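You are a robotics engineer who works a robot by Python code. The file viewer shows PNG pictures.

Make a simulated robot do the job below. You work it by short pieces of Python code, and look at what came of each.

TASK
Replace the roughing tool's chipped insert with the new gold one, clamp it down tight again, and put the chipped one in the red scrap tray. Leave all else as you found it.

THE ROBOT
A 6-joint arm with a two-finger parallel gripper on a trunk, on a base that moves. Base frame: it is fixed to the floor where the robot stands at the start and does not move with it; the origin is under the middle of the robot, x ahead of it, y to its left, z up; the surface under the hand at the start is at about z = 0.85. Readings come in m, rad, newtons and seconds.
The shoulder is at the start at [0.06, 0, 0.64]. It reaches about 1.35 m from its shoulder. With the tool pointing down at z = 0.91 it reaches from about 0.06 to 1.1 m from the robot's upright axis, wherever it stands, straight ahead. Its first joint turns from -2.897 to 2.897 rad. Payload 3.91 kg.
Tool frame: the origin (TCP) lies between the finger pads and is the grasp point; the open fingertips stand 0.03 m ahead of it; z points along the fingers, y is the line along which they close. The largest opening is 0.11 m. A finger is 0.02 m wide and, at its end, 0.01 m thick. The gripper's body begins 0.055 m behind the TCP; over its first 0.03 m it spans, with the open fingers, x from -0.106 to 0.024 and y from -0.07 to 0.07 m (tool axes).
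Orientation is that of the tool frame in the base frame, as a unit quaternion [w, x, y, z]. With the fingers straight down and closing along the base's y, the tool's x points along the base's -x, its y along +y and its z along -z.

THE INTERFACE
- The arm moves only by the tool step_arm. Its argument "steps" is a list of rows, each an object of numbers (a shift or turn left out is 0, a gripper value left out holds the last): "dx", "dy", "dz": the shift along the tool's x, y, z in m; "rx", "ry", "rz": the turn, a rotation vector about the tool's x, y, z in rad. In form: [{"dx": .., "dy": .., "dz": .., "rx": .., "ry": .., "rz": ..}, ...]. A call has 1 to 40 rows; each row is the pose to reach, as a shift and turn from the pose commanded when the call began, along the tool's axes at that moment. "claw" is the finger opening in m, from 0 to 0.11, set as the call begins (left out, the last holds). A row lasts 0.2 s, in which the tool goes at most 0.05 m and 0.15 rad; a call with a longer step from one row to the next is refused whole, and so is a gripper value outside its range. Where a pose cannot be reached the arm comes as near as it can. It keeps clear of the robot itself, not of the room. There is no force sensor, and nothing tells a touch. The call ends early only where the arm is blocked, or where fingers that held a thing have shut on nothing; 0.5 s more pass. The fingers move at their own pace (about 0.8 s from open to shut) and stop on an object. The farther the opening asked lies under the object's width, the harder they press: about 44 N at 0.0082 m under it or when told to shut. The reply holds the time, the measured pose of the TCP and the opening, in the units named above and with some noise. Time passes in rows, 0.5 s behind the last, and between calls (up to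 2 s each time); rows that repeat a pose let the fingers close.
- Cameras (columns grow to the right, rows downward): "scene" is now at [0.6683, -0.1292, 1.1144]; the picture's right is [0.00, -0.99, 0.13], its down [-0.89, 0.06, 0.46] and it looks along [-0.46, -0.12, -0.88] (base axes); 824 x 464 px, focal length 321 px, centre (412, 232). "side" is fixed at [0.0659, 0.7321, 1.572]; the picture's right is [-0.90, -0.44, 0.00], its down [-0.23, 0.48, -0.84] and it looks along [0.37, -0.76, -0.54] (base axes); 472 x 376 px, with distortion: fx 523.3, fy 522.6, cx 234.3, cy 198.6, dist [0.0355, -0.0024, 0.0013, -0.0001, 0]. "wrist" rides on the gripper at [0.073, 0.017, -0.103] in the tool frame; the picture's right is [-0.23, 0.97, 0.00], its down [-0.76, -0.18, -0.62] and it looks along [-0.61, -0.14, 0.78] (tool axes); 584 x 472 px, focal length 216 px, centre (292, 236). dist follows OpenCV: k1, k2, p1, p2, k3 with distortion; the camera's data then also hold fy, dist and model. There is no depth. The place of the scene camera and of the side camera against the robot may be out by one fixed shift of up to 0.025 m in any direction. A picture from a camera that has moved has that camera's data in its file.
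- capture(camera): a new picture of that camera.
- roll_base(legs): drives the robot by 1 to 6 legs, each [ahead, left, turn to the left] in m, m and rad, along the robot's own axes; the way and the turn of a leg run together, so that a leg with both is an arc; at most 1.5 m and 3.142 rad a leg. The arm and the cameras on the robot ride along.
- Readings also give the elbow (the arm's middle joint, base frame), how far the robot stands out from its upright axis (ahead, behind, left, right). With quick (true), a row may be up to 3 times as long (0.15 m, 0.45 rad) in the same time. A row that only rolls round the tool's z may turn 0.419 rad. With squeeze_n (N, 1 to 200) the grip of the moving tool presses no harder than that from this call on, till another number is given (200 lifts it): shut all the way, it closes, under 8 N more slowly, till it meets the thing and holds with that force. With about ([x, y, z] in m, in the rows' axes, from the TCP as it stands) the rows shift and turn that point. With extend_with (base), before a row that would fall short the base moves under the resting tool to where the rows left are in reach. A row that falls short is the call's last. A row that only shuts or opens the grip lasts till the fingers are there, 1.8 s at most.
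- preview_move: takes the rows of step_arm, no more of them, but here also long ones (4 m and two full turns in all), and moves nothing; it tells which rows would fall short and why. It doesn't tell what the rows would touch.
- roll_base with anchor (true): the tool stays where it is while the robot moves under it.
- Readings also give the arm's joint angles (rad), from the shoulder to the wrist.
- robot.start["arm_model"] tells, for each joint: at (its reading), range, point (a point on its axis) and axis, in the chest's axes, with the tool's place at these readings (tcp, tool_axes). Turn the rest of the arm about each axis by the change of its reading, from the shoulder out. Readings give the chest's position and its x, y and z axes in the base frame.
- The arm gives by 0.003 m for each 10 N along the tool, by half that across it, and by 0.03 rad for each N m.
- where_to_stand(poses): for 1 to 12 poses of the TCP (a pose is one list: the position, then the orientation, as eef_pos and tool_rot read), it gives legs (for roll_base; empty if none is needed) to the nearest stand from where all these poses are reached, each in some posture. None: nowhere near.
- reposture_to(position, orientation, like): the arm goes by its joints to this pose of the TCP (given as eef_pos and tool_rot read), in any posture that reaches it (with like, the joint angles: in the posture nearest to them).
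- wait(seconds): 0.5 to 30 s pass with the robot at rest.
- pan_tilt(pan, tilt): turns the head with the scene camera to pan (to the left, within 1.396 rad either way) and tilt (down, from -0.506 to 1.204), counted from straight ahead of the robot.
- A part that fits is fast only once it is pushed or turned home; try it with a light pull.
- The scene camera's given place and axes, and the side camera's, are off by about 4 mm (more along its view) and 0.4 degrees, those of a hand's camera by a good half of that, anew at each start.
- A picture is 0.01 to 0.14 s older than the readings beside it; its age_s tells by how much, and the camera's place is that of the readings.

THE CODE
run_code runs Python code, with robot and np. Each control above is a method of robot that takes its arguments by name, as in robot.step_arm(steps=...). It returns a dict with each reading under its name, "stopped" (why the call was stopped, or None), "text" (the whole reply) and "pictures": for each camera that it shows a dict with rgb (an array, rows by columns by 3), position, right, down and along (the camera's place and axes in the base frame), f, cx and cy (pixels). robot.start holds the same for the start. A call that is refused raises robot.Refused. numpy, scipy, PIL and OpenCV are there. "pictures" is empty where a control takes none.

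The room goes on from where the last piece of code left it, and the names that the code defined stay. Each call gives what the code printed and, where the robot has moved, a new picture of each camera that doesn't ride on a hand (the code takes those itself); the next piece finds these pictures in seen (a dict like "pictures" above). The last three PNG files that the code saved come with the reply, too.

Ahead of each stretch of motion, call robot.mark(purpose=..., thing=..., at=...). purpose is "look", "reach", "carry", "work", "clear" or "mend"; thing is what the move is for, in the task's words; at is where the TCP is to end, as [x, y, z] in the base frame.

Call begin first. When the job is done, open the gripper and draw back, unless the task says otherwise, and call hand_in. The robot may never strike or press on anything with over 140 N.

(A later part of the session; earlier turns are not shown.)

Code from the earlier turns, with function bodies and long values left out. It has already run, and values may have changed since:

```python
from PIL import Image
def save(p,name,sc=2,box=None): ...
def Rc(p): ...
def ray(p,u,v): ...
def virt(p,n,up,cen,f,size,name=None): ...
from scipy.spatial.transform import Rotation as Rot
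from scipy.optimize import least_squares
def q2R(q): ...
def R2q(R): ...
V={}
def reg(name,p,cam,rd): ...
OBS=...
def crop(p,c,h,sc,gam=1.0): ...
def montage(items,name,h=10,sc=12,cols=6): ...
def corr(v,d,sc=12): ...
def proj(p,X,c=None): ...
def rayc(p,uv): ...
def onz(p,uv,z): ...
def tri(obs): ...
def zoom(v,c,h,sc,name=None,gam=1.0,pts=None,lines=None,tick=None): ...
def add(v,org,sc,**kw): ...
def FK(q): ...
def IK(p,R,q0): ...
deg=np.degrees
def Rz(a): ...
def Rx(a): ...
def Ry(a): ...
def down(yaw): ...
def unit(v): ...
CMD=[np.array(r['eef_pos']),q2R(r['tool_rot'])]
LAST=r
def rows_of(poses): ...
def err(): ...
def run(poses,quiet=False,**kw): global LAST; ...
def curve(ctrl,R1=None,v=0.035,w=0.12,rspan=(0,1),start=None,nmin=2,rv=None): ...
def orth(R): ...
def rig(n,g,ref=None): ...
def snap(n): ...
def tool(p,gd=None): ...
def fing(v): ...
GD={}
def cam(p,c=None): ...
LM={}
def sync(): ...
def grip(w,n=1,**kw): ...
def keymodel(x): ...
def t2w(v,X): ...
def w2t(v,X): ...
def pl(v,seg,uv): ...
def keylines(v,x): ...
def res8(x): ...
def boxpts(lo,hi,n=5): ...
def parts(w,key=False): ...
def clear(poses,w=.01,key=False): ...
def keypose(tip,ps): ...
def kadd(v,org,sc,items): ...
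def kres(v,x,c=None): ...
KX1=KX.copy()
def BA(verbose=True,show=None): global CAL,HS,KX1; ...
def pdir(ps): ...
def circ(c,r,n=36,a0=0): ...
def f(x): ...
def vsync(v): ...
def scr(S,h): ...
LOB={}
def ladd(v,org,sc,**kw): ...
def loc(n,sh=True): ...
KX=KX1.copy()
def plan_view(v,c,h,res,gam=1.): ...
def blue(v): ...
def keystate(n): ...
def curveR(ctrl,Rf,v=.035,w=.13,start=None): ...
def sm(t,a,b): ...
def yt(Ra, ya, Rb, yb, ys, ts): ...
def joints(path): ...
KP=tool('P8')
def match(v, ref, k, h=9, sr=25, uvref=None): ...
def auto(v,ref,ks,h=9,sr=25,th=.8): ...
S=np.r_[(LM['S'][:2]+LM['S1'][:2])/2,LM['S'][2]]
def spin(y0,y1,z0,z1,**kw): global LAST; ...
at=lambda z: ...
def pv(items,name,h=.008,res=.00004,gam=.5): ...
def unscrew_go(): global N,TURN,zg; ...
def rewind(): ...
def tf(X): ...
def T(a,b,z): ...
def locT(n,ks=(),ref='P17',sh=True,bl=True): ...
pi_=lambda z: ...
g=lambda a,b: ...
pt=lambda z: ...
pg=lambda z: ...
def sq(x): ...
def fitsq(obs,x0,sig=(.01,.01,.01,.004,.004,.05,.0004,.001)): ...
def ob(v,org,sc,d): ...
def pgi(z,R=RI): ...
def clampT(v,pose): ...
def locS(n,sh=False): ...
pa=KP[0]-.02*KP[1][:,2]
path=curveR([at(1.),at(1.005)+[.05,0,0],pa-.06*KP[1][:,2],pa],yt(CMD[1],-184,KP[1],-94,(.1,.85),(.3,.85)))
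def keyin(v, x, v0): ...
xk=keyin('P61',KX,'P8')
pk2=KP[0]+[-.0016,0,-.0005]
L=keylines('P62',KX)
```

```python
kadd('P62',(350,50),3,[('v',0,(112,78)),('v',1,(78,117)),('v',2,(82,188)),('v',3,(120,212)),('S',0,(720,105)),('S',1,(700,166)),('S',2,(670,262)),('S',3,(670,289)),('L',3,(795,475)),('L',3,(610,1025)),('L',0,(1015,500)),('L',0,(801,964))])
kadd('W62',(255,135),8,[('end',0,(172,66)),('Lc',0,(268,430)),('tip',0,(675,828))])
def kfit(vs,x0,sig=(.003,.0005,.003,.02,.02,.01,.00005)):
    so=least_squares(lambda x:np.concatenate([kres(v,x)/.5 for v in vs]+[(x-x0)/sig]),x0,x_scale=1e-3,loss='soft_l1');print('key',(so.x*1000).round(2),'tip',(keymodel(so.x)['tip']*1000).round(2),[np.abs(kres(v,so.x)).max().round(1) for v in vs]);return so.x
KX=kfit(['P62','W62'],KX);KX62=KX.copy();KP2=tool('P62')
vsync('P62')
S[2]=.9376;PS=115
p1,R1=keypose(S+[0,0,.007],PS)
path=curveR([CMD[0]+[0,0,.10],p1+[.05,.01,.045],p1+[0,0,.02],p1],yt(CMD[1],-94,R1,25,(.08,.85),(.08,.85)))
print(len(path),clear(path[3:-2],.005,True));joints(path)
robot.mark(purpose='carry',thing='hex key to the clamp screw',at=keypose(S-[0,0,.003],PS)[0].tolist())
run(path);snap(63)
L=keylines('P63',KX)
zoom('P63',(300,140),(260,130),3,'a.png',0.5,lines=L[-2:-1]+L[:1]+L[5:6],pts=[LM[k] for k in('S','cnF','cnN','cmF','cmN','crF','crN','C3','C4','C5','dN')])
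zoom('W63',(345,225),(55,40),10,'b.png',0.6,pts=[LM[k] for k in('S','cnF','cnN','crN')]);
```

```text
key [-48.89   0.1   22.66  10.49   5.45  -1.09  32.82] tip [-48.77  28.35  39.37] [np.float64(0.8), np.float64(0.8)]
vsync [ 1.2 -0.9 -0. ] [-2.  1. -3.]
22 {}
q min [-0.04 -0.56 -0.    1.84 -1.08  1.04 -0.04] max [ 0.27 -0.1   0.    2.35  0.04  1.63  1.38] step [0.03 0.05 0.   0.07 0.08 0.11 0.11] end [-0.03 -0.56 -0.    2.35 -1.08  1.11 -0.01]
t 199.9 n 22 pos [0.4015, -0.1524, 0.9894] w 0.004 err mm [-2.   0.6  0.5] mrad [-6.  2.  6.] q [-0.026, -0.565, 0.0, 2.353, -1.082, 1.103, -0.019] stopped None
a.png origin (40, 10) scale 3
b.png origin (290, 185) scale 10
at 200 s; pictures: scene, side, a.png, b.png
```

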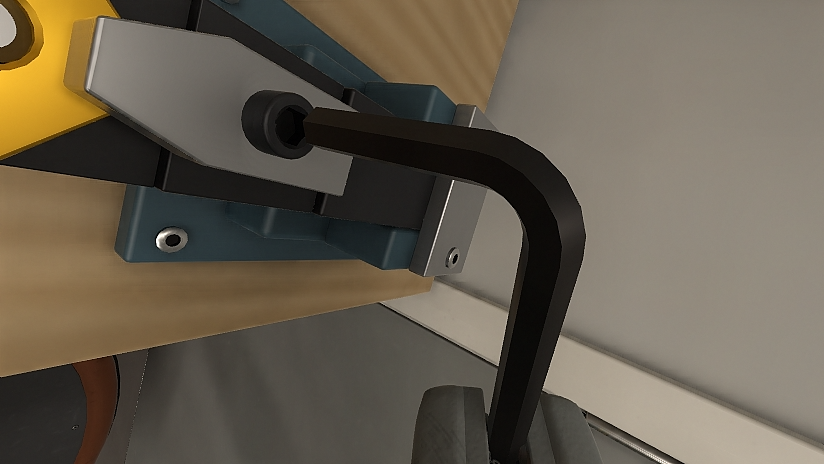

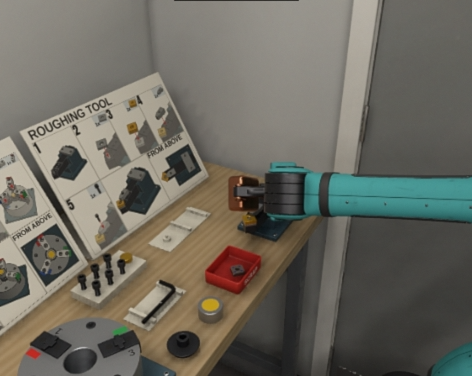

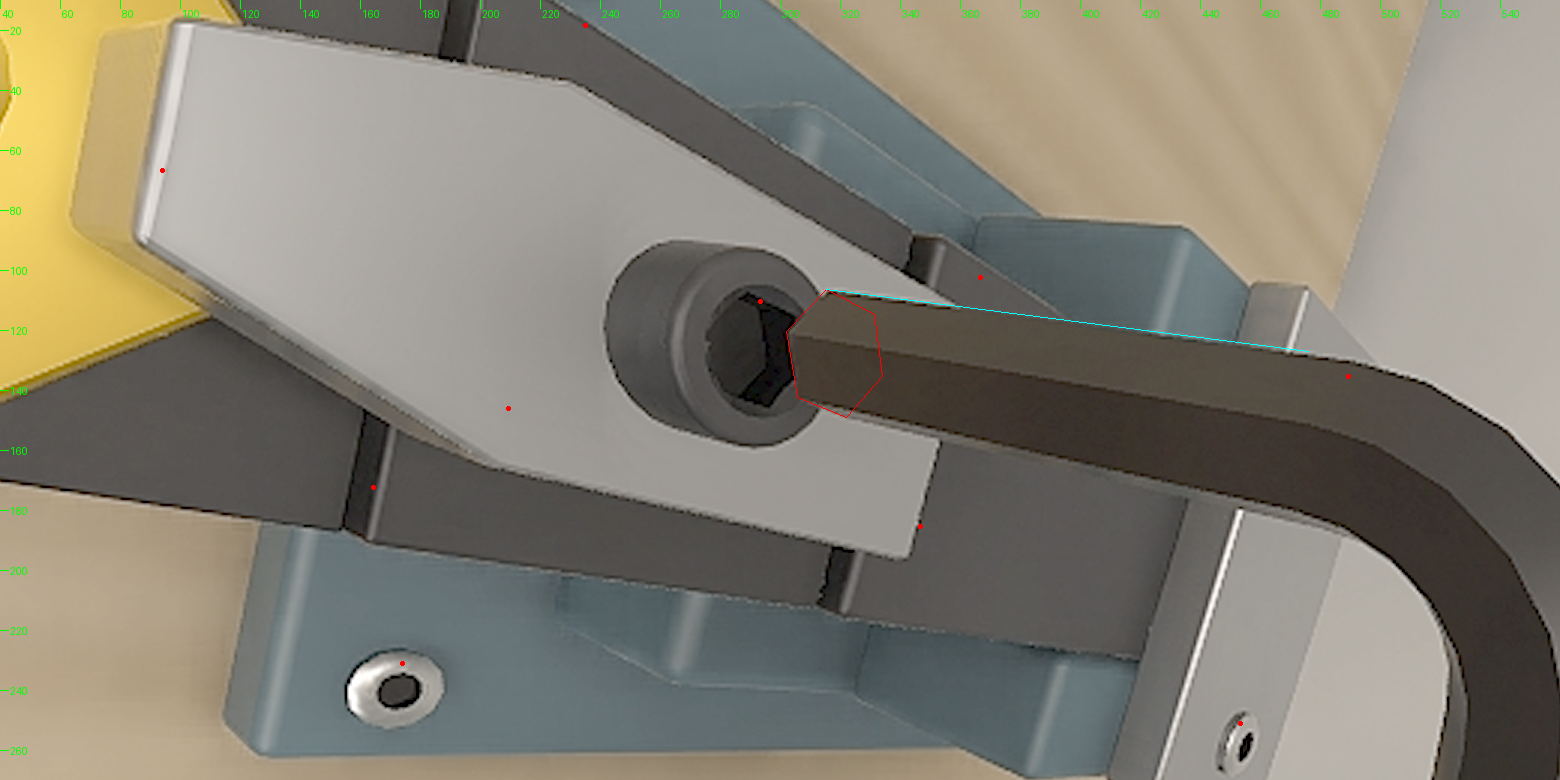

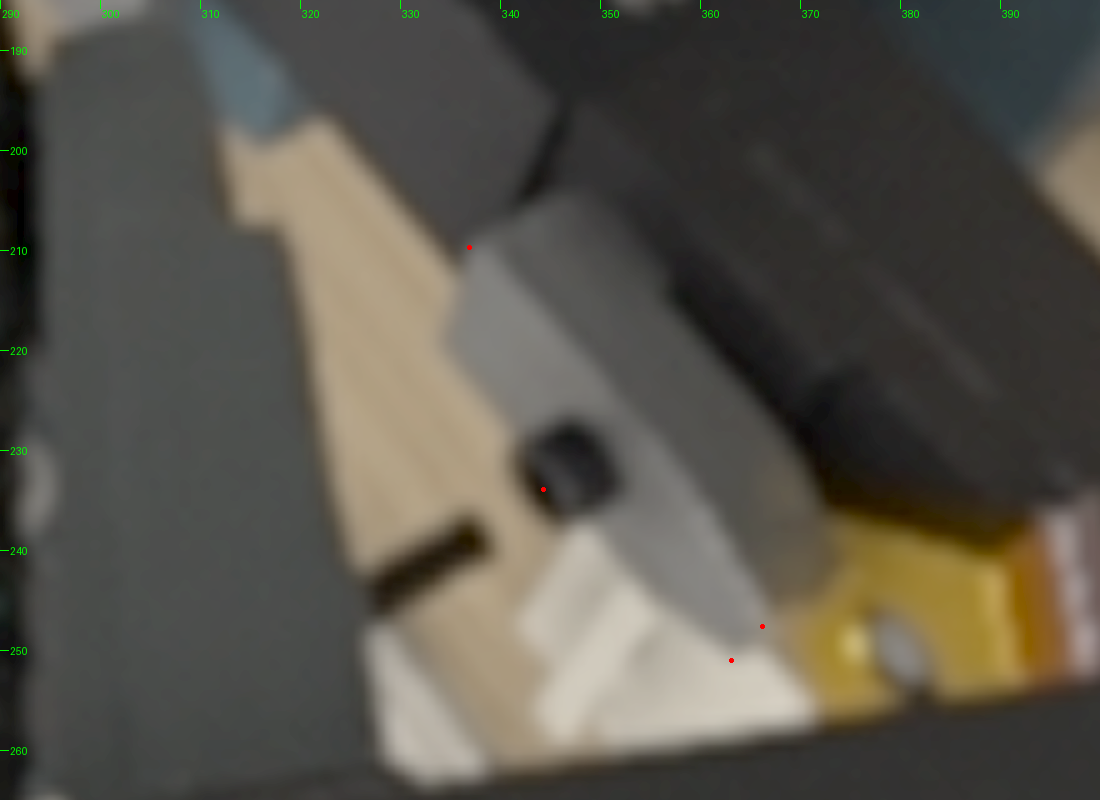

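```python
LM['S2']=S.copy();LM['stN']=T(-24,-15.4,.9222);LM['crN']=T(-19.8,-8.8,.9321)
ladd('P63',(40,10),3,cnF=(180,17),cnN=(140,243),cmF=(577,81),cmN=(488,465),crN=(910,558),dN=(369,541),C5=(395,690),C4=(1241,745),stN=(843,615),S2=(756,348))
ladd('W63',(290,185),10,PIN=(898,652),crN=(478,234),cnN=(767,612))
loc(63)
kadd('P63',(40,10),3,[('v',0,(827,291)),('v',1,(788,332)),('v',2,(797,398)),('S',0,(1330,356)),('S',1,(1300,422)),('S',3,(1300,519))]);kadd('W63',(290,185),10,[('tip',0,(482,533))])
KX=kfit(['P62','W62','P63','W63'],KX)
print((t2w('P63',keymodel(KX)['tip'])-S)*1000)
pv([('P63',at(.9376)),('P60',at(.9376))],'a.png',h=.0055,res=.00002,gam=.4)
```

```text
P63 {'cnF': [1.0, 0.7], 'cnN': [0.1, -0.6], 'cmF': [-0.9, -0.6], 'cmN': [2.8, -0.1], 'crN': [0.4, 0.4], 'dN': [-2.5, -1.3], 'C5': [0.5, -0.0], 'C4': [-0.3, -0.0], 'stN': [-0.4, 0.9], 'S2': [-0.6, 0.9]}
W63 {'PIN': [0.1, -0.1], 'crN': [-0.2, 0.3], 'cnN': [0.1, 1.2]}
loc [ 2.63 -0.59 -1.06 -0.2  -0.27 -0.17] true-cmd [ 0.63  0.04 -0.53]
key [-48.88   0.1   22.66  10.67   4.78  -1.6   32.82] tip [-48.76  28.35  39.37] [np.float64(0.8), np.float64(0.8), np.float64(1.6), np.float64(0.5)]
[0.5047 0.1227 6.3382]
at 200 s; pictures: a.png
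```

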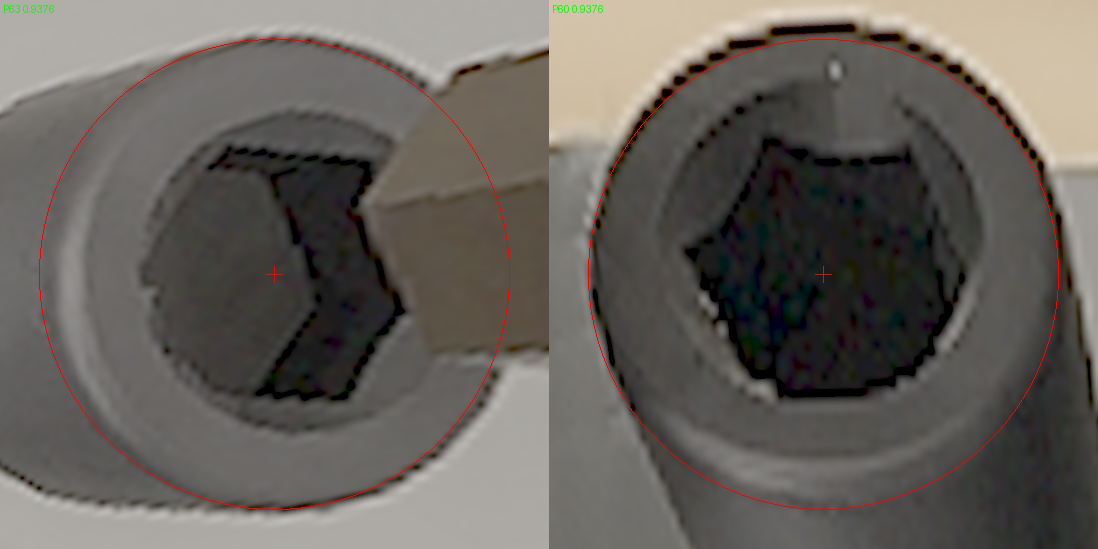

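```python
vsync('P63')
run([keypose(S+[0,0,z],PS) for z in(.003,.0012,0,-.0015,-.003)]);snap(64)
def keystate(n,ref,ks=('cnN','cmF','crN','dN','C5','C4','stN')):
    v='P%d'%n;GD[n]=np.r_[CMD[0]-V[v]['tp'],0,0,0];auto(v,ref,[k for k in ks if k in LOB.get(ref,{}) or k in OBS.get(ref,{})],9,30,.75);loc(n);tp,tR=tool(v);m=keymodel(KX);l=tR@m['R'][:,0]
    t=np.cross([0,0,1],l);d=(tp+tR@m['tip']-S)*1000;e=(tp-CMD[0])*1000
    print('tip-S',d.round(2),'| TCP lag: along',(e@l).round(2),'ccw',(e@t).round(2),'up',e[2].round(2),'psi',deg(np.arctan2(-l[0],l[1])).round(1));return d,e@t
d,_=keystate(64,'P63')
def kview(n,name):
    L=keylines('P%d'%n,KX);zoom('P%d'%n,(400,220),(230,170),3,name,0.5,lines=L[-2:-1]+L[:1]+L[5:6])
kview(64,'a.png')
if d[2]<-2.3:
    robot.mark(purpose='work',thing='tighten the clamp screw with the hex key',at=keypose(S-[0,0,.0035],85)[0].tolist())
    run([keypose(S+[0,0,-.0036],PS-a) for a in(1,4,8,12,15)]);snap(65);keystate(65,'P64');kview(65,'b.png')
```

```text
vsync [ 0.6  0.  -0.5] [-3.  2.  5.]
t 201.1 n 5 pos [0.4019, -0.1529, 0.982] w 0.004 err mm [-1.6  0.1  3.1] mrad [ -2. -12.  -2.] q [-0.028, -0.564, 0.0, 2.365, -1.091, 1.094, 0.017] stopped None
P64 {'cnN': [0.9, 0.2], 'cmF': [-1.1, -0.7], 'crN': [0.9, 1.0], 'dN': [-2.0, -0.4], 'C5': [0.4, -0.1], 'C4': [-0.2, -0.6], 'stN': [0.1, 1.6]}
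loc [ 2.5   0.35 -1.09 -0.16 -0.12  0.54] true-cmd [0.9  0.44 2.05]
tip-S [ 1.39  0.32 -0.37] | TCP lag: along -1.02 ccw -0.02 up 2.05 psi 114.9
a.png origin (170, 50) scale 3
at 201 s; pictures: scene, side, a.png
```

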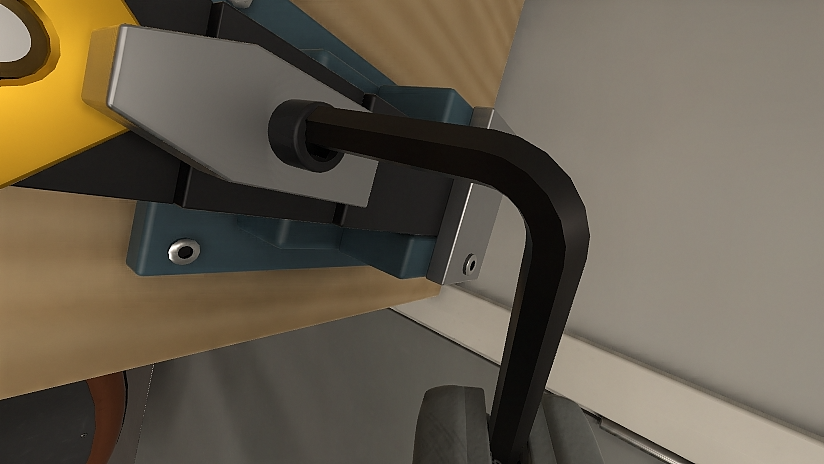

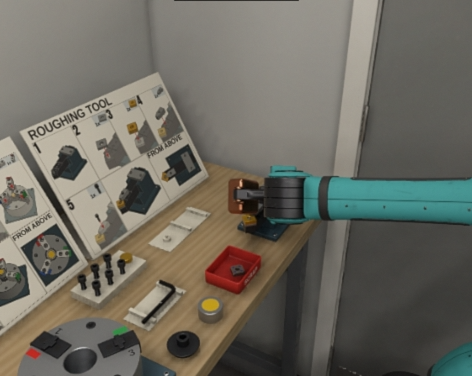

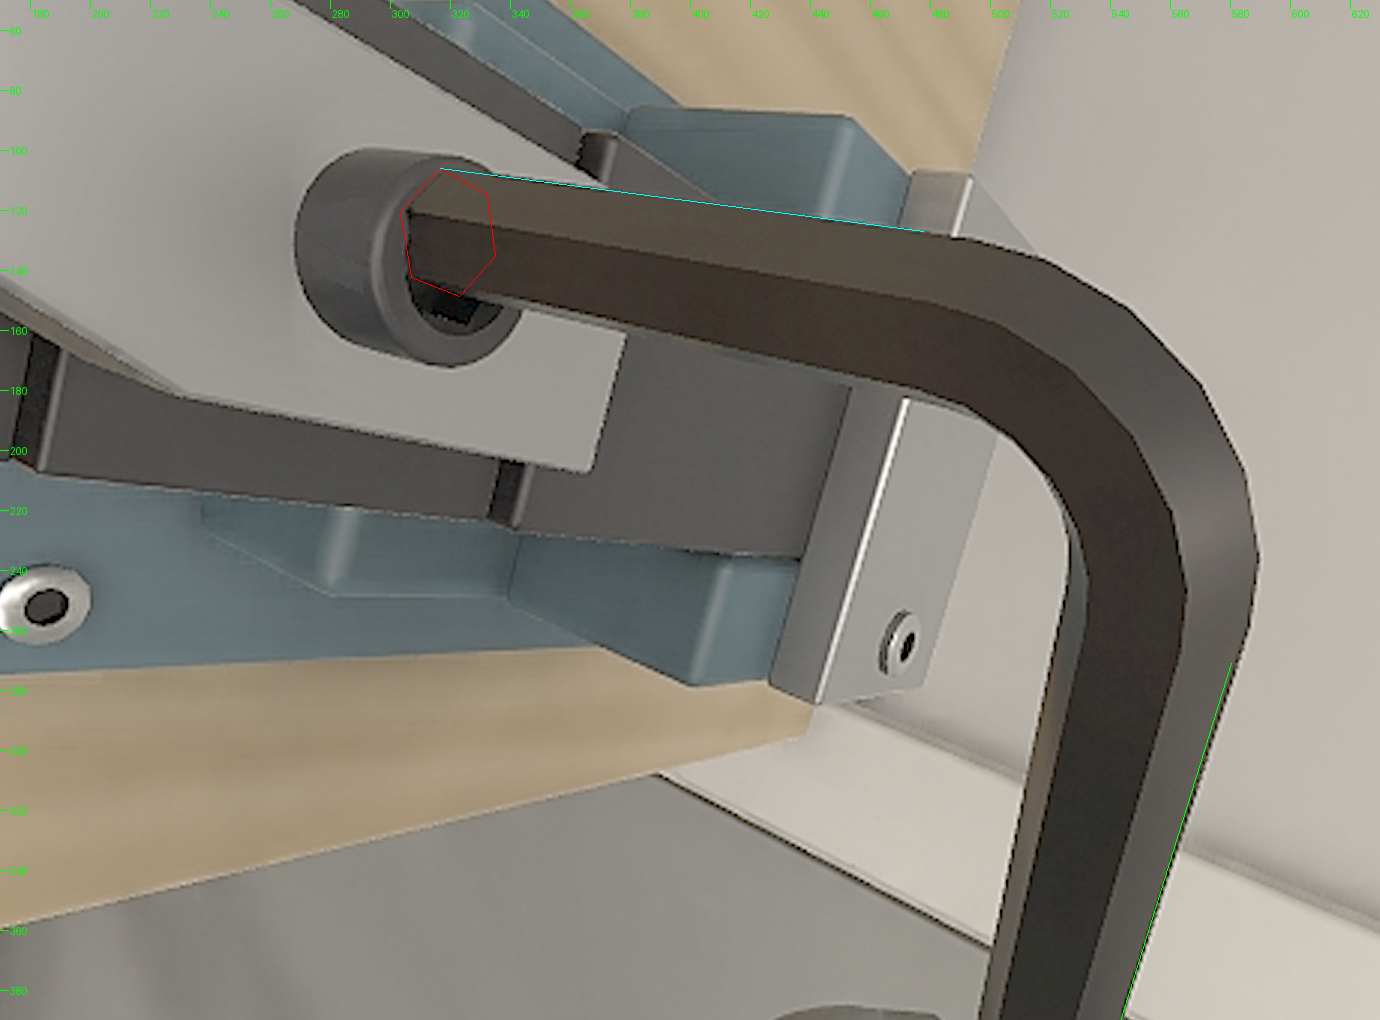

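```python
robot.mark(purpose='mend',thing='hex key into the socket of the clamp screw',at=keypose(S-[0,0,.003],PS)[0].tolist())
off=np.array([-.001,-.0003,0])
run([keypose(S+[0,0,.0005],PS),keypose(S+off+[0,0,.0015],PS)]);snap(65);d,_=keystate(65,'P63');kview(65,'a.png')
```

```text
t 202.0 n 2 pos [0.4009, -0.1523, 0.9834] w 0.004 err mm [-1.6  1.   0. ] mrad [-1. -3. -4.] q [-0.028, -0.564, 0.0, 2.361, -1.084, 1.103, 0.003] stopped None
P65 {'cnN': [1.1, -0.0], 'cmF': [-0.7, -0.6], 'crN': [0.8, 0.8], 'dN': [-2.0, -0.6], 'C5': [0.5, -0.1], 'C4': [-0.2, -0.2], 'stN': [-0.2, 1.8]}
loc [ 2.54 -0.56 -1.07 -0.31 -0.11 -0.02] true-cmd [ 0.94  0.42 -1.03]
tip-S [0.08 0.04 0.63] | TCP lag: along -1.02 ccw 0.01 up -1.03 psi 114.8
a.png origin (170, 50) scale 3
at 202 s; pictures: scene, side, a.png
```

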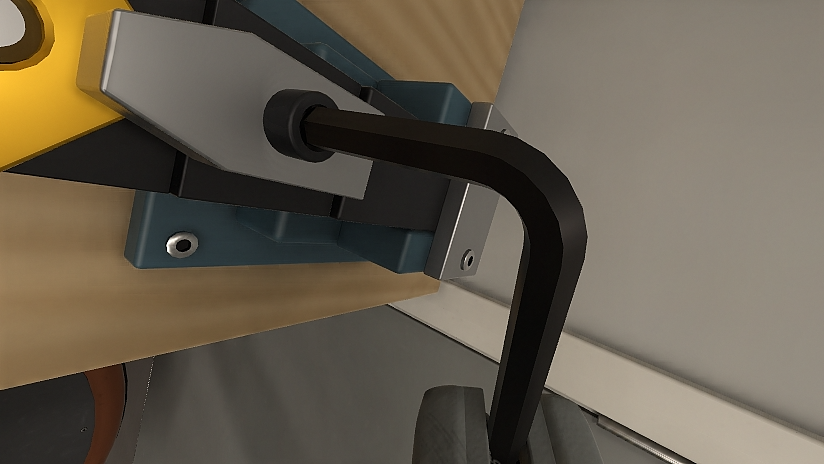

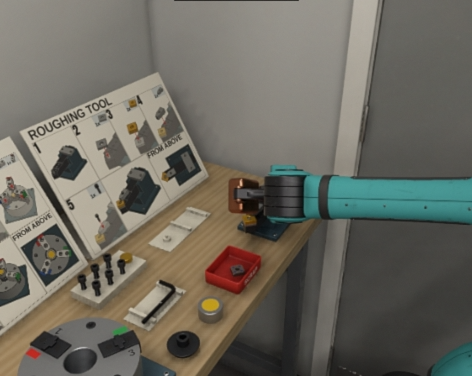

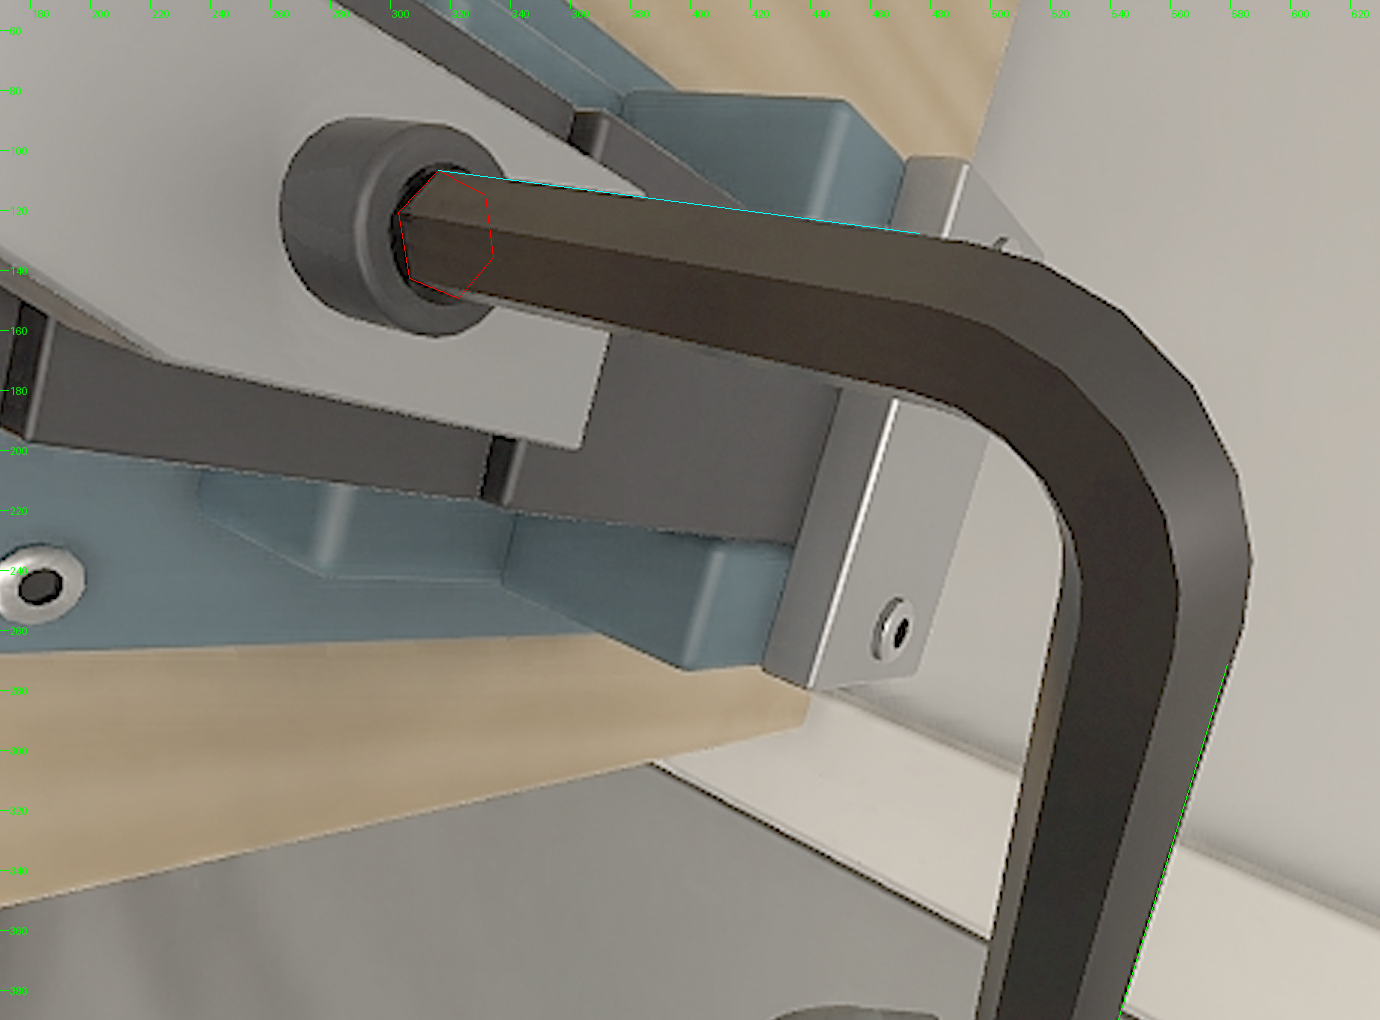

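```python
vsync('P65')
run([keypose(S+[0,0,z],PS) for z in(-.0003,-.0015,-.003)]);snap(66);d,_=keystate(66,'P65');kview(66,'a.png')
if d[2]<-2.0:
    robot.mark(purpose='work',thing='tighten the clamp screw with the hex key',at=keypose(S-[0,0,.0035],85)[0].tolist())
    run([keypose(S+[0,0,-.004],PS-a) for a in(1,4,8,12,15)]);snap(67);keystate(67,'P66');kview(67,'b.png')
```

```text
vsync [ 0.9  0.4 -1. ] [ 1. -3. -3.]
t 202.9 n 3 pos [0.4023, -0.152, 0.9801] w 0.004 err mm [-1.2  1.   1.2] mrad [-0. -6. -5.] q [-0.028, -0.562, 0.0, 2.365, -1.089, 1.1, 0.01] stopped None
P66 {'cnN': [0.9, 0.2], 'cmF': [-1.1, -0.5], 'crN': [0.7, 0.4], 'dN': [-1.9, -0.5], 'C5': [0.5, 0.1], 'C4': [-0.0, -1.0], 'stN': [-0.1, 1.8]}
loc [ 1.27 -0.89  0.44 -0.43  0.26  0.77] true-cmd [0.07 0.09 1.68]
tip-S [ 0.38 -0.14 -0.97] | TCP lag: along -0.12 ccw -0.06 up 1.68 psi 114.7
a.png origin (170, 50) scale 3
at 203 s; pictures: scene, side, a.png
```

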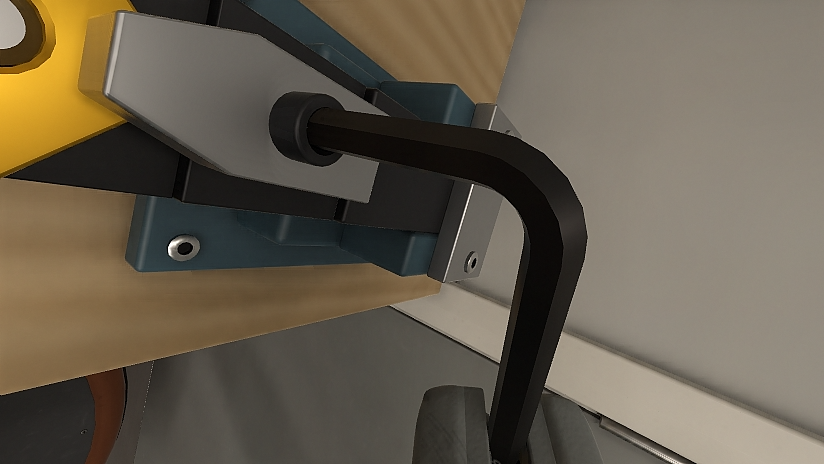

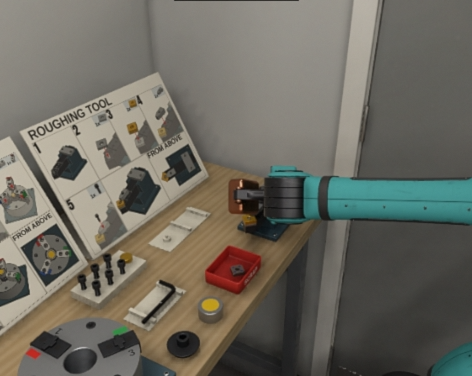

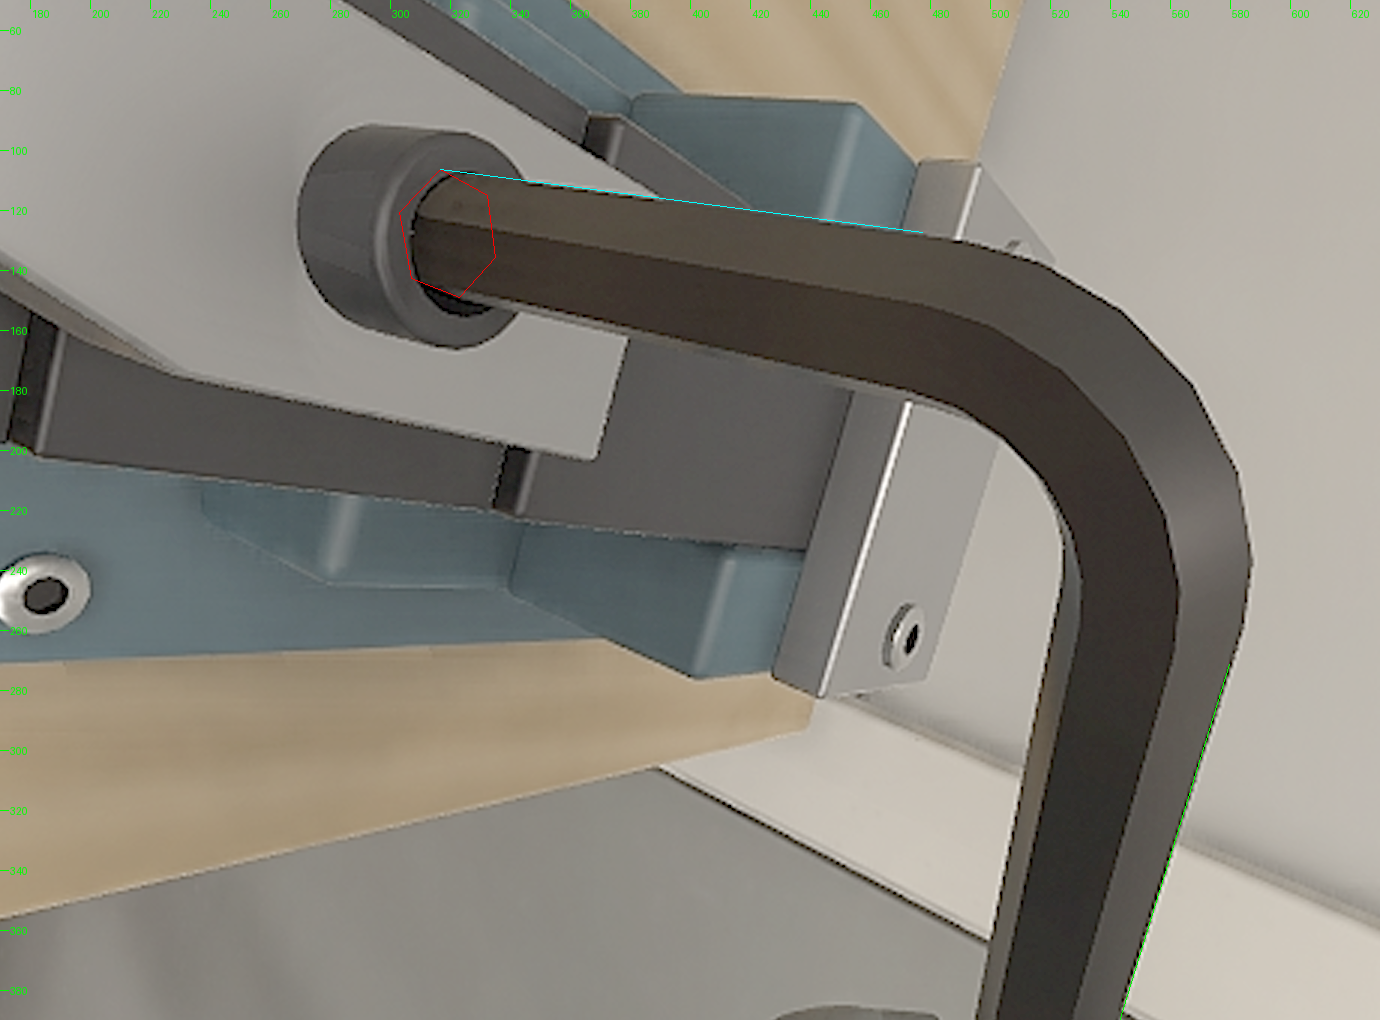

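```python
off=np.array([-.0008,0,0])
run([keypose(S+off*.6+[0,0,-.0022],PS),keypose(S+off+[0,0,-.0022],PS),keypose(S+off+[0,0,-.003],PS-1)]);snap(67);d,_=keystate(67,'P66');kview(67,'a.png')
```

```text
t 203.8 n 3 pos [0.4017, -0.1521, 0.9815] w 0.004 err mm [-1.  -0.   2.6] mrad [-6. -5.  4.] q [-0.035, -0.562, 0.0, 2.365, -1.093, 1.114, 0.019] stopped None
P67 {'cnN': [0.5, 0.6], 'cmF': [-1.0, -0.5], 'crN': [0.8, 0.3], 'dN': [-1.8, -0.2], 'C5': [0.6, -0.2], 'C4': [-0.1, -0.8], 'stN': [0.1, 1.6]}
loc [ 1.05 -0.19 -1.   -0.48 -0.18  1.16] true-cmd [ 0.1  -0.23  1.64]
tip-S [-0.48 -0.11 -1.09] | TCP lag: along -0.01 ccw 0.25 up 1.64 psi 114.3
a.png origin (170, 50) scale 3
at 204 s; pictures: scene, side, a.png
```

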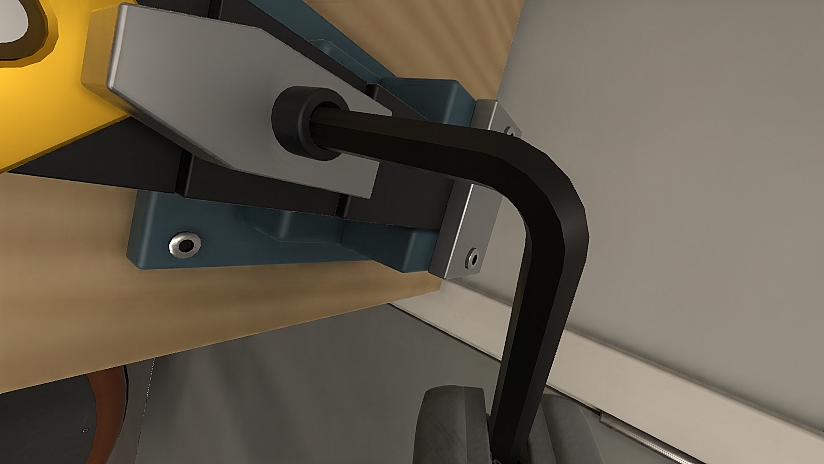

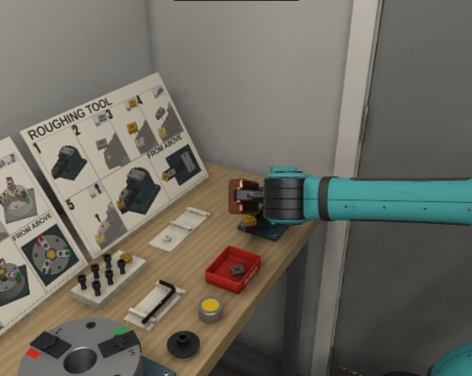

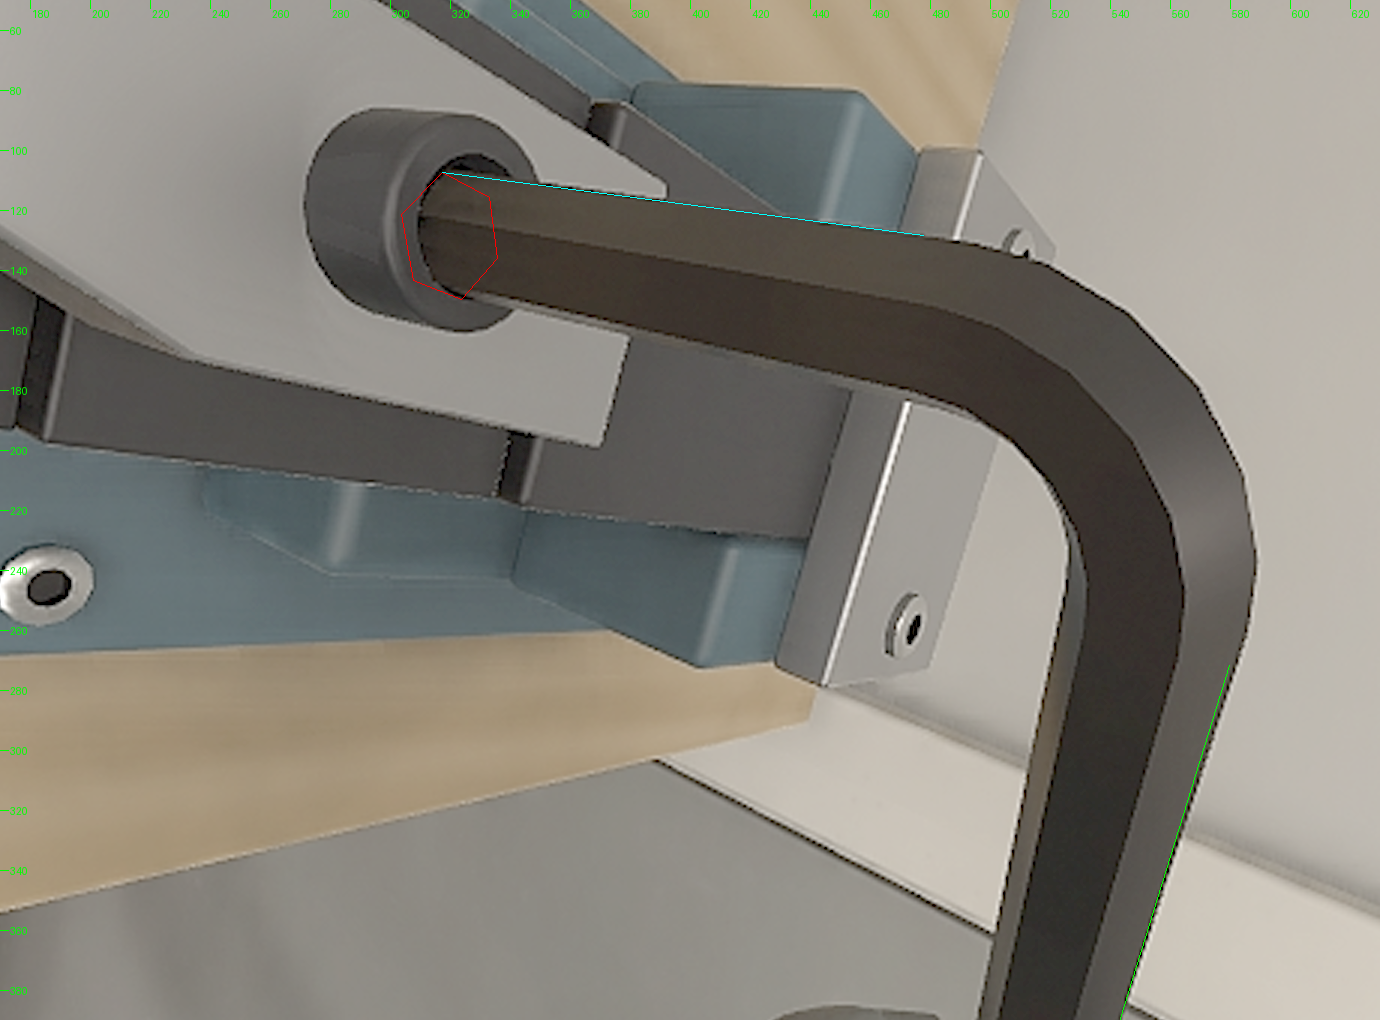

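```python
GD[12]=np.r_[V['P12']['cmd'][0]-V['P12']['tp'],0,0,0];auto('P12','P63',['cnN','cmF','crN','dN','C5','C4','stN'],9,30,.7);loc(12)
print('seated ref tip-S',(t2w('P12',keymodel(KX1)['tip'])-S)*1000)
ims=[]
for n,x in((12,KX1),(65,KX),(66,KX),(67,KX)):
    v='W%d'%n;m=keymodel(x);ims.append(np.array(zoom(v,(336,239),(14,12),14,None,.6,lines=[t2w(v,m['Sc']),circ(S+[0,0,.0003],.005),circ(S-[0,0,.0056],.005)])))
Image.fromarray(np.hstack(ims)).save('a.png')
ims=[]
for n,x in((12,KX1),(67,KX)):
    v='P%d'%n;ims.append(np.array(zoom(v,proj(v,S).round()-[8,0],(48,45),8,None,.45,lines=[circ(S,.005),circ(S-[0,0,.0054],.005),circ(S+[0,0,.0004],.0033),keylines(v,x)[-2],keylines(v,x)[1]])))
Image.fromarray(np.hstack(ims)).save('b.png')
```

```text
P12 {'cnN': [-0.2, -1.1], 'cmF': [-0.7, 0.3], 'crN': [0.2, 2.2], 'dN': [-0.9, -0.6], 'C5': [1.0, -0.6], 'C4': [-0.2, -0.1], 'stN': [0.8, 1.8]}
loc [ 1.92  0.5  -0.62 -1.05 -0.4   0.03] true-cmd [-0.37 -0.11 -0.14]
seated ref tip-S [-0.009   0.0917 -3.6512]
at 204 s; pictures: a.png, b.png
```

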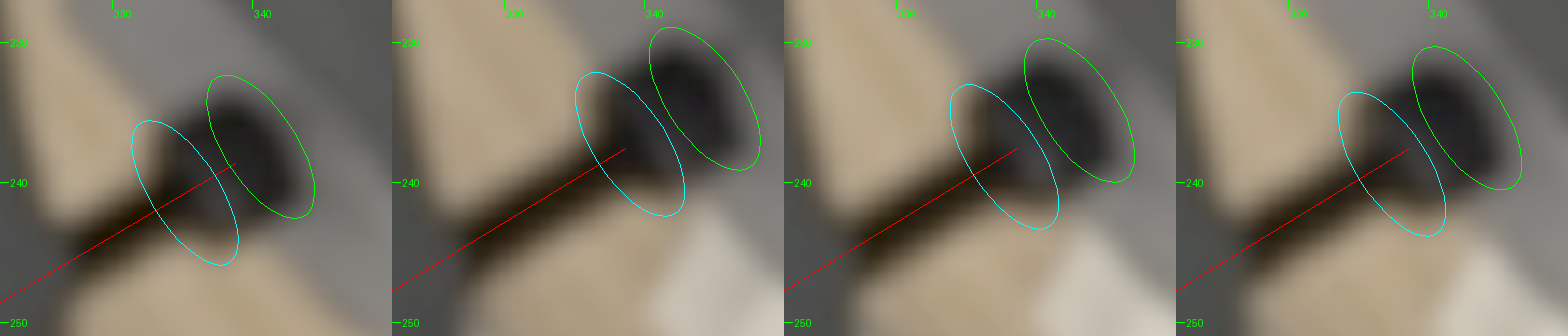

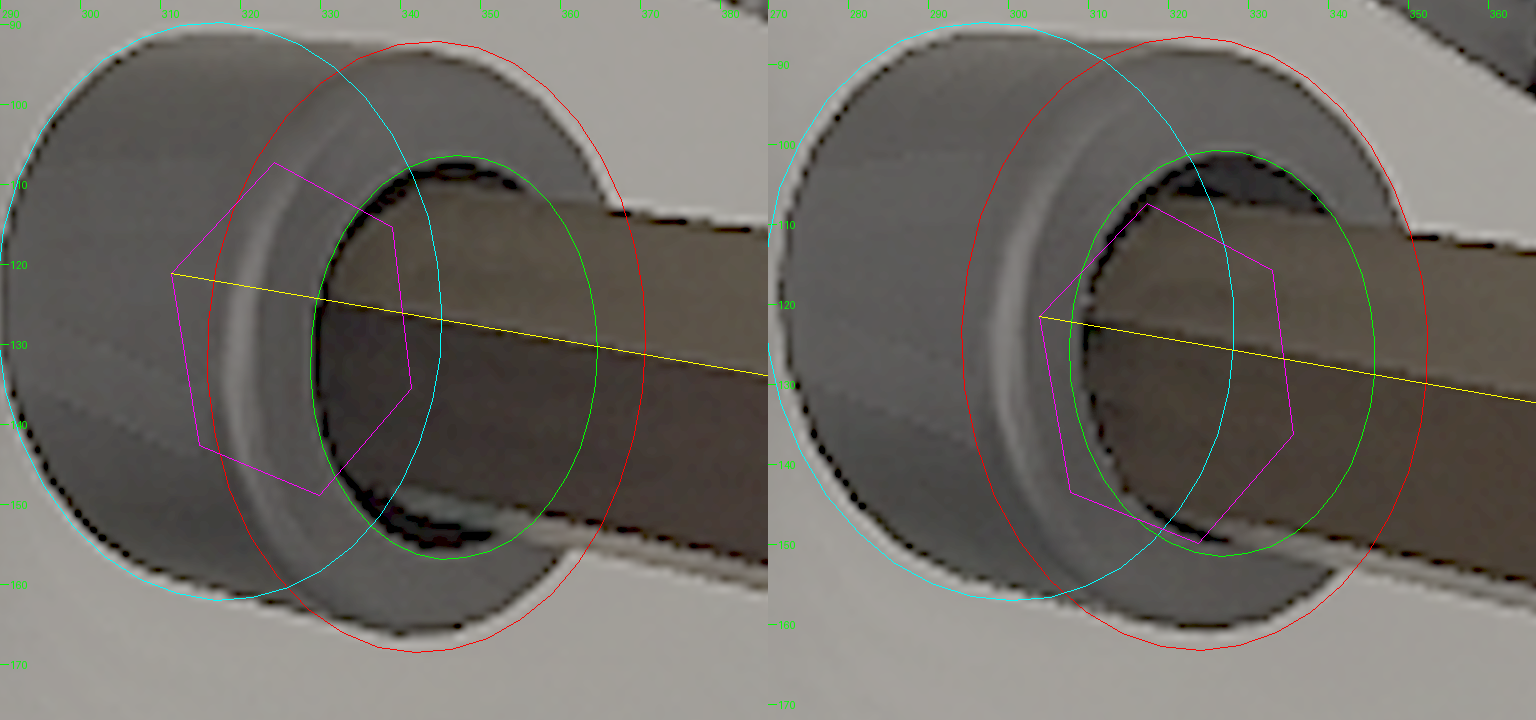

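```python
off=np.array([-.0004,.0003,0])
run([keypose(S+off+[0,0,-.002],PS),keypose(S+off+[0,0,-.003],PS+2),keypose(S+off+[0,0,-.0038],PS-1.5)]);snap(68);d,_=keystate(68,'P66');kview(68,'a.png')
```

```text
t 204.9 n 3 pos [0.4015, -0.1508, 0.9805] w 0.004 err mm [-1.5  0.5  2.4] mrad [-1. -3.  3.] q [-0.04, -0.555, 0.0, 2.363, -1.089, 1.127, 0.028] stopped None
P68 {'cnN': [0.5, 0.3], 'cmF': [-1.0, -0.2], 'crN': [0.6, 0.6], 'dN': [-2.0, -0.4], 'C5': [0.6, -0.2], 'C4': [-0.0, -1.3], 'stN': [0.1, 1.8]}
loc [ 1.75 -0.6  -1.48 -0.51 -0.17  1.07] true-cmd [ 0.22 -0.09  0.96]
tip-S [-0.17  0.3  -2.82] | TCP lag: along -0.16 ccw 0.17 up 0.96 psi 113.6
a.png origin (170, 50) scale 3
at 205 s; pictures: scene, side, a.png
```

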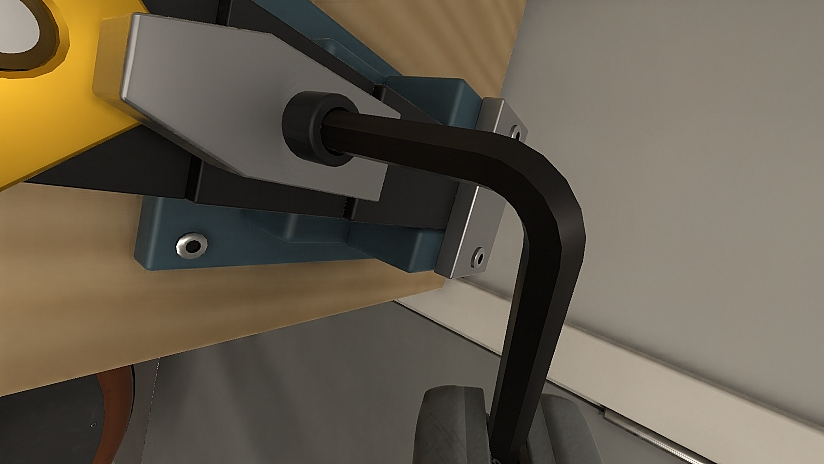

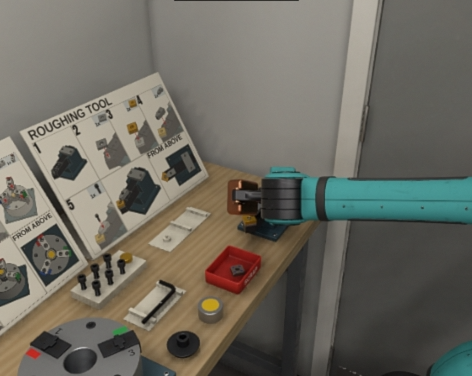

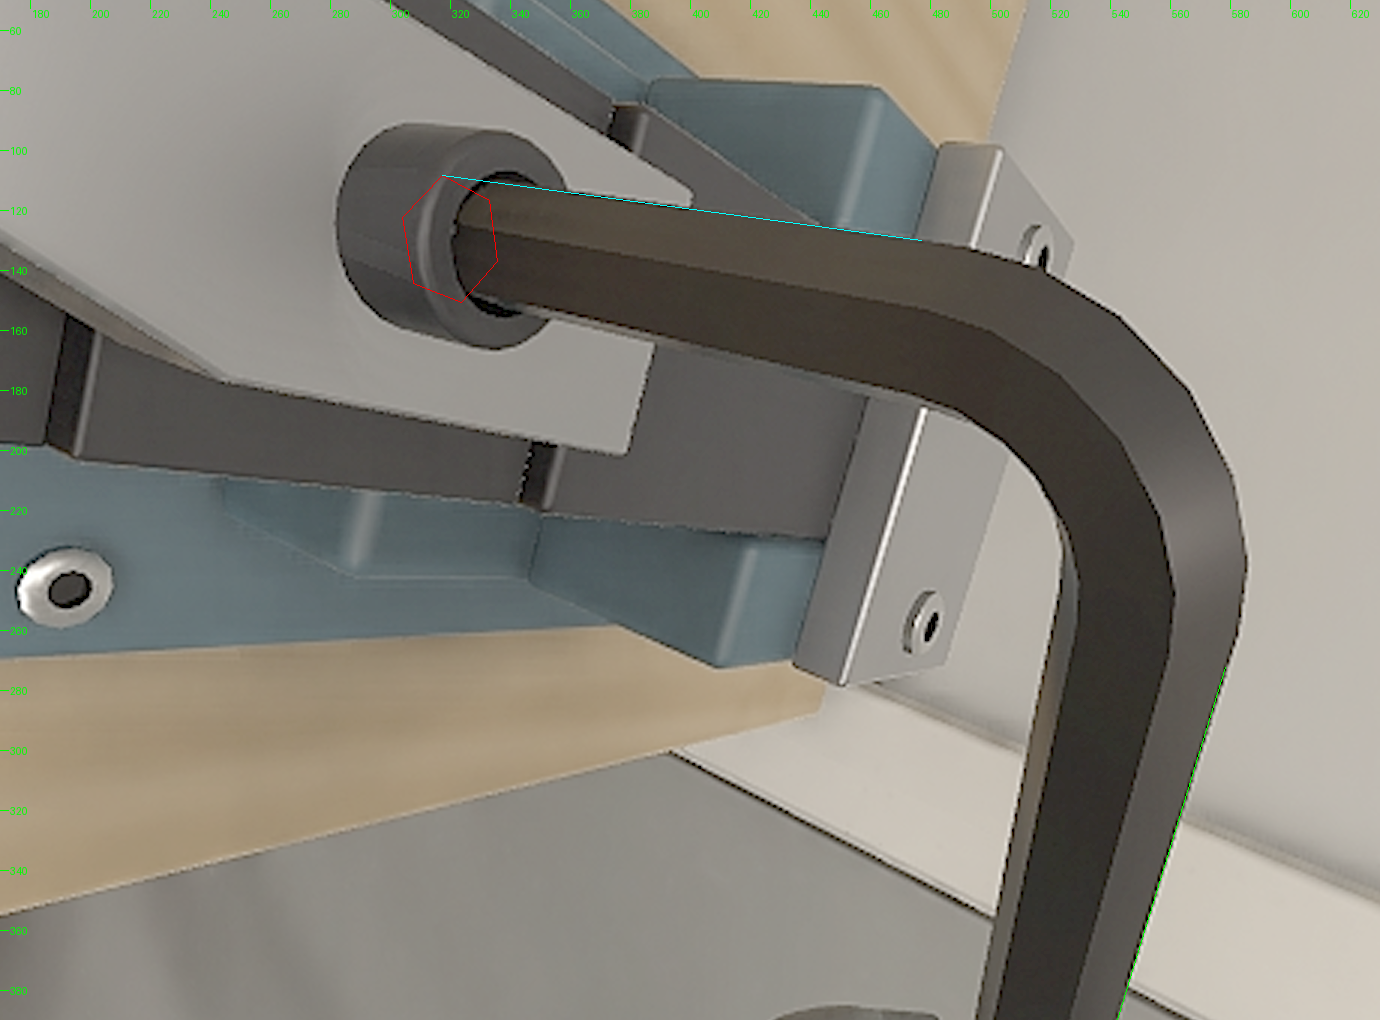

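```python
robot.mark(purpose='work',thing='tighten the clamp screw with the hex key',at=keypose(S-[0,0,.0035],80)[0].tolist())
def torque(n):
    tp,tR=tool('P%d'%n);c=V['P%d'%n]['cmd'];e=tR.T@(tp-c[0]);F=tR@(e/[.00015,.00015,.0003]);w=Rot.from_matrix(tR@c[1].T).as_rotvec()
    t=w[2]/.03+np.cross(tp-S,F)[2];print('F',F.round(1),'yaw lag',round(w[2]*1000),'torque',round(t,2));return t
N=68;ps=PS-1.5;KS=('cnN','cnF','cmF','cmN','crN','dN','C5','C4','stN')
_loc=loc
def loc(n,sh=False):return _loc(n,sh)
def tighten(a):
    global N,ps
    run([keypose(S+off*.7+[0,0,-.0042],ps-a*k) for k in(.5,1)],quiet=True);ps-=a;N+=1;snap(N);print('--',N,ps,LAST['width'])
    d,_=keystate(N,'P%d'%(N-1),KS);return d,torque(N)
for i in range(6):
    d,t=tighten(5)
    if t>.5 or d[2]>-2.2 or np.hypot(*d[:2])>1.2:break
kview(N,'a.png')
```

```text
-- 69 108.5 0.004
loc [ 1.62 -0.62 -0.15 -0.11 -0.12  0.64] true-cmd [ 0.03 -0.22  0.79]
tip-S [-0.23  0.13 -3.39] | TCP lag: along 0.04 ccw 0.22 up 0.79 psi 108.7
F [ 0.4 -2.   4.9] yaw lag 3 torque 0.21
-- 70 103.5 0.004
loc [ 1.42 -0.5  -0.1  -0.56 -0.28  1.59] true-cmd [ 0.18 -0.57  1.04]
tip-S [-0.13  0.03 -3.27] | TCP lag: along -0.04 ccw 0.6 up 1.04 psi 103.9
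F [ 1.2 -3.8  6.9] yaw lag 6 torque 0.41
-- 71 98.5 0.004
weak P71 dN 0.69
weak P71 C4 0.4
loc [ 2.12 -0.31 -0.7  -0.67 -0.21  0.48] true-cmd [ 0.06 -0.6   1.14]
tip-S [-0.23 -0.04 -3.16] | TCP lag: along 0.04 ccw 0.6 up 1.14 psi 98.8
F [ 0.4 -4.2  7.5] yaw lag 6 torque 0.4
-- 72 93.5 0.004
weak P72 crN 0.63
weak P72 stN 0.61
loc [ 0.82 -1.88 -0.58 -0.72 -0.24  0.84] true-cmd [-0.08 -0.79  0.46]
tip-S [-0.3  -0.41 -3.75] | TCP lag: along 0.13 ccw 0.79 up 0.46 psi 93.7
F [-0.6 -4.   3.8] yaw lag 3 torque 0.33
-- 73 88.5 0.004
weak P73 C5 0.51
loc [ 1.75 -1.52  0.22  0.05  0.04  0.18] true-cmd [ 0.05 -0.63  1.06]
tip-S [-0.31 -0.12 -3.37] | TCP lag: along -0.05 ccw 0.63 up 1.06 psi 88.8
F [ 0.3 -4.2  7.1] yaw lag 6 torque 0.39
-- 74 83.5 0.004
loc [ 1.08 -1.89 -0.06  0.04  0.05  0.15] true-cmd [-0.   -0.56  1.08]
tip-S [-0.17 -0.12 -3.13] | TCP lag: along -0.06 ccw 0.55 up 1.08 psi 83.7
F [-0.  -3.9  7.1] yaw lag 4 torque 0.32
a.png origin (170, 50) scale 3
at 210 s; pictures: scene, side, a.png
```

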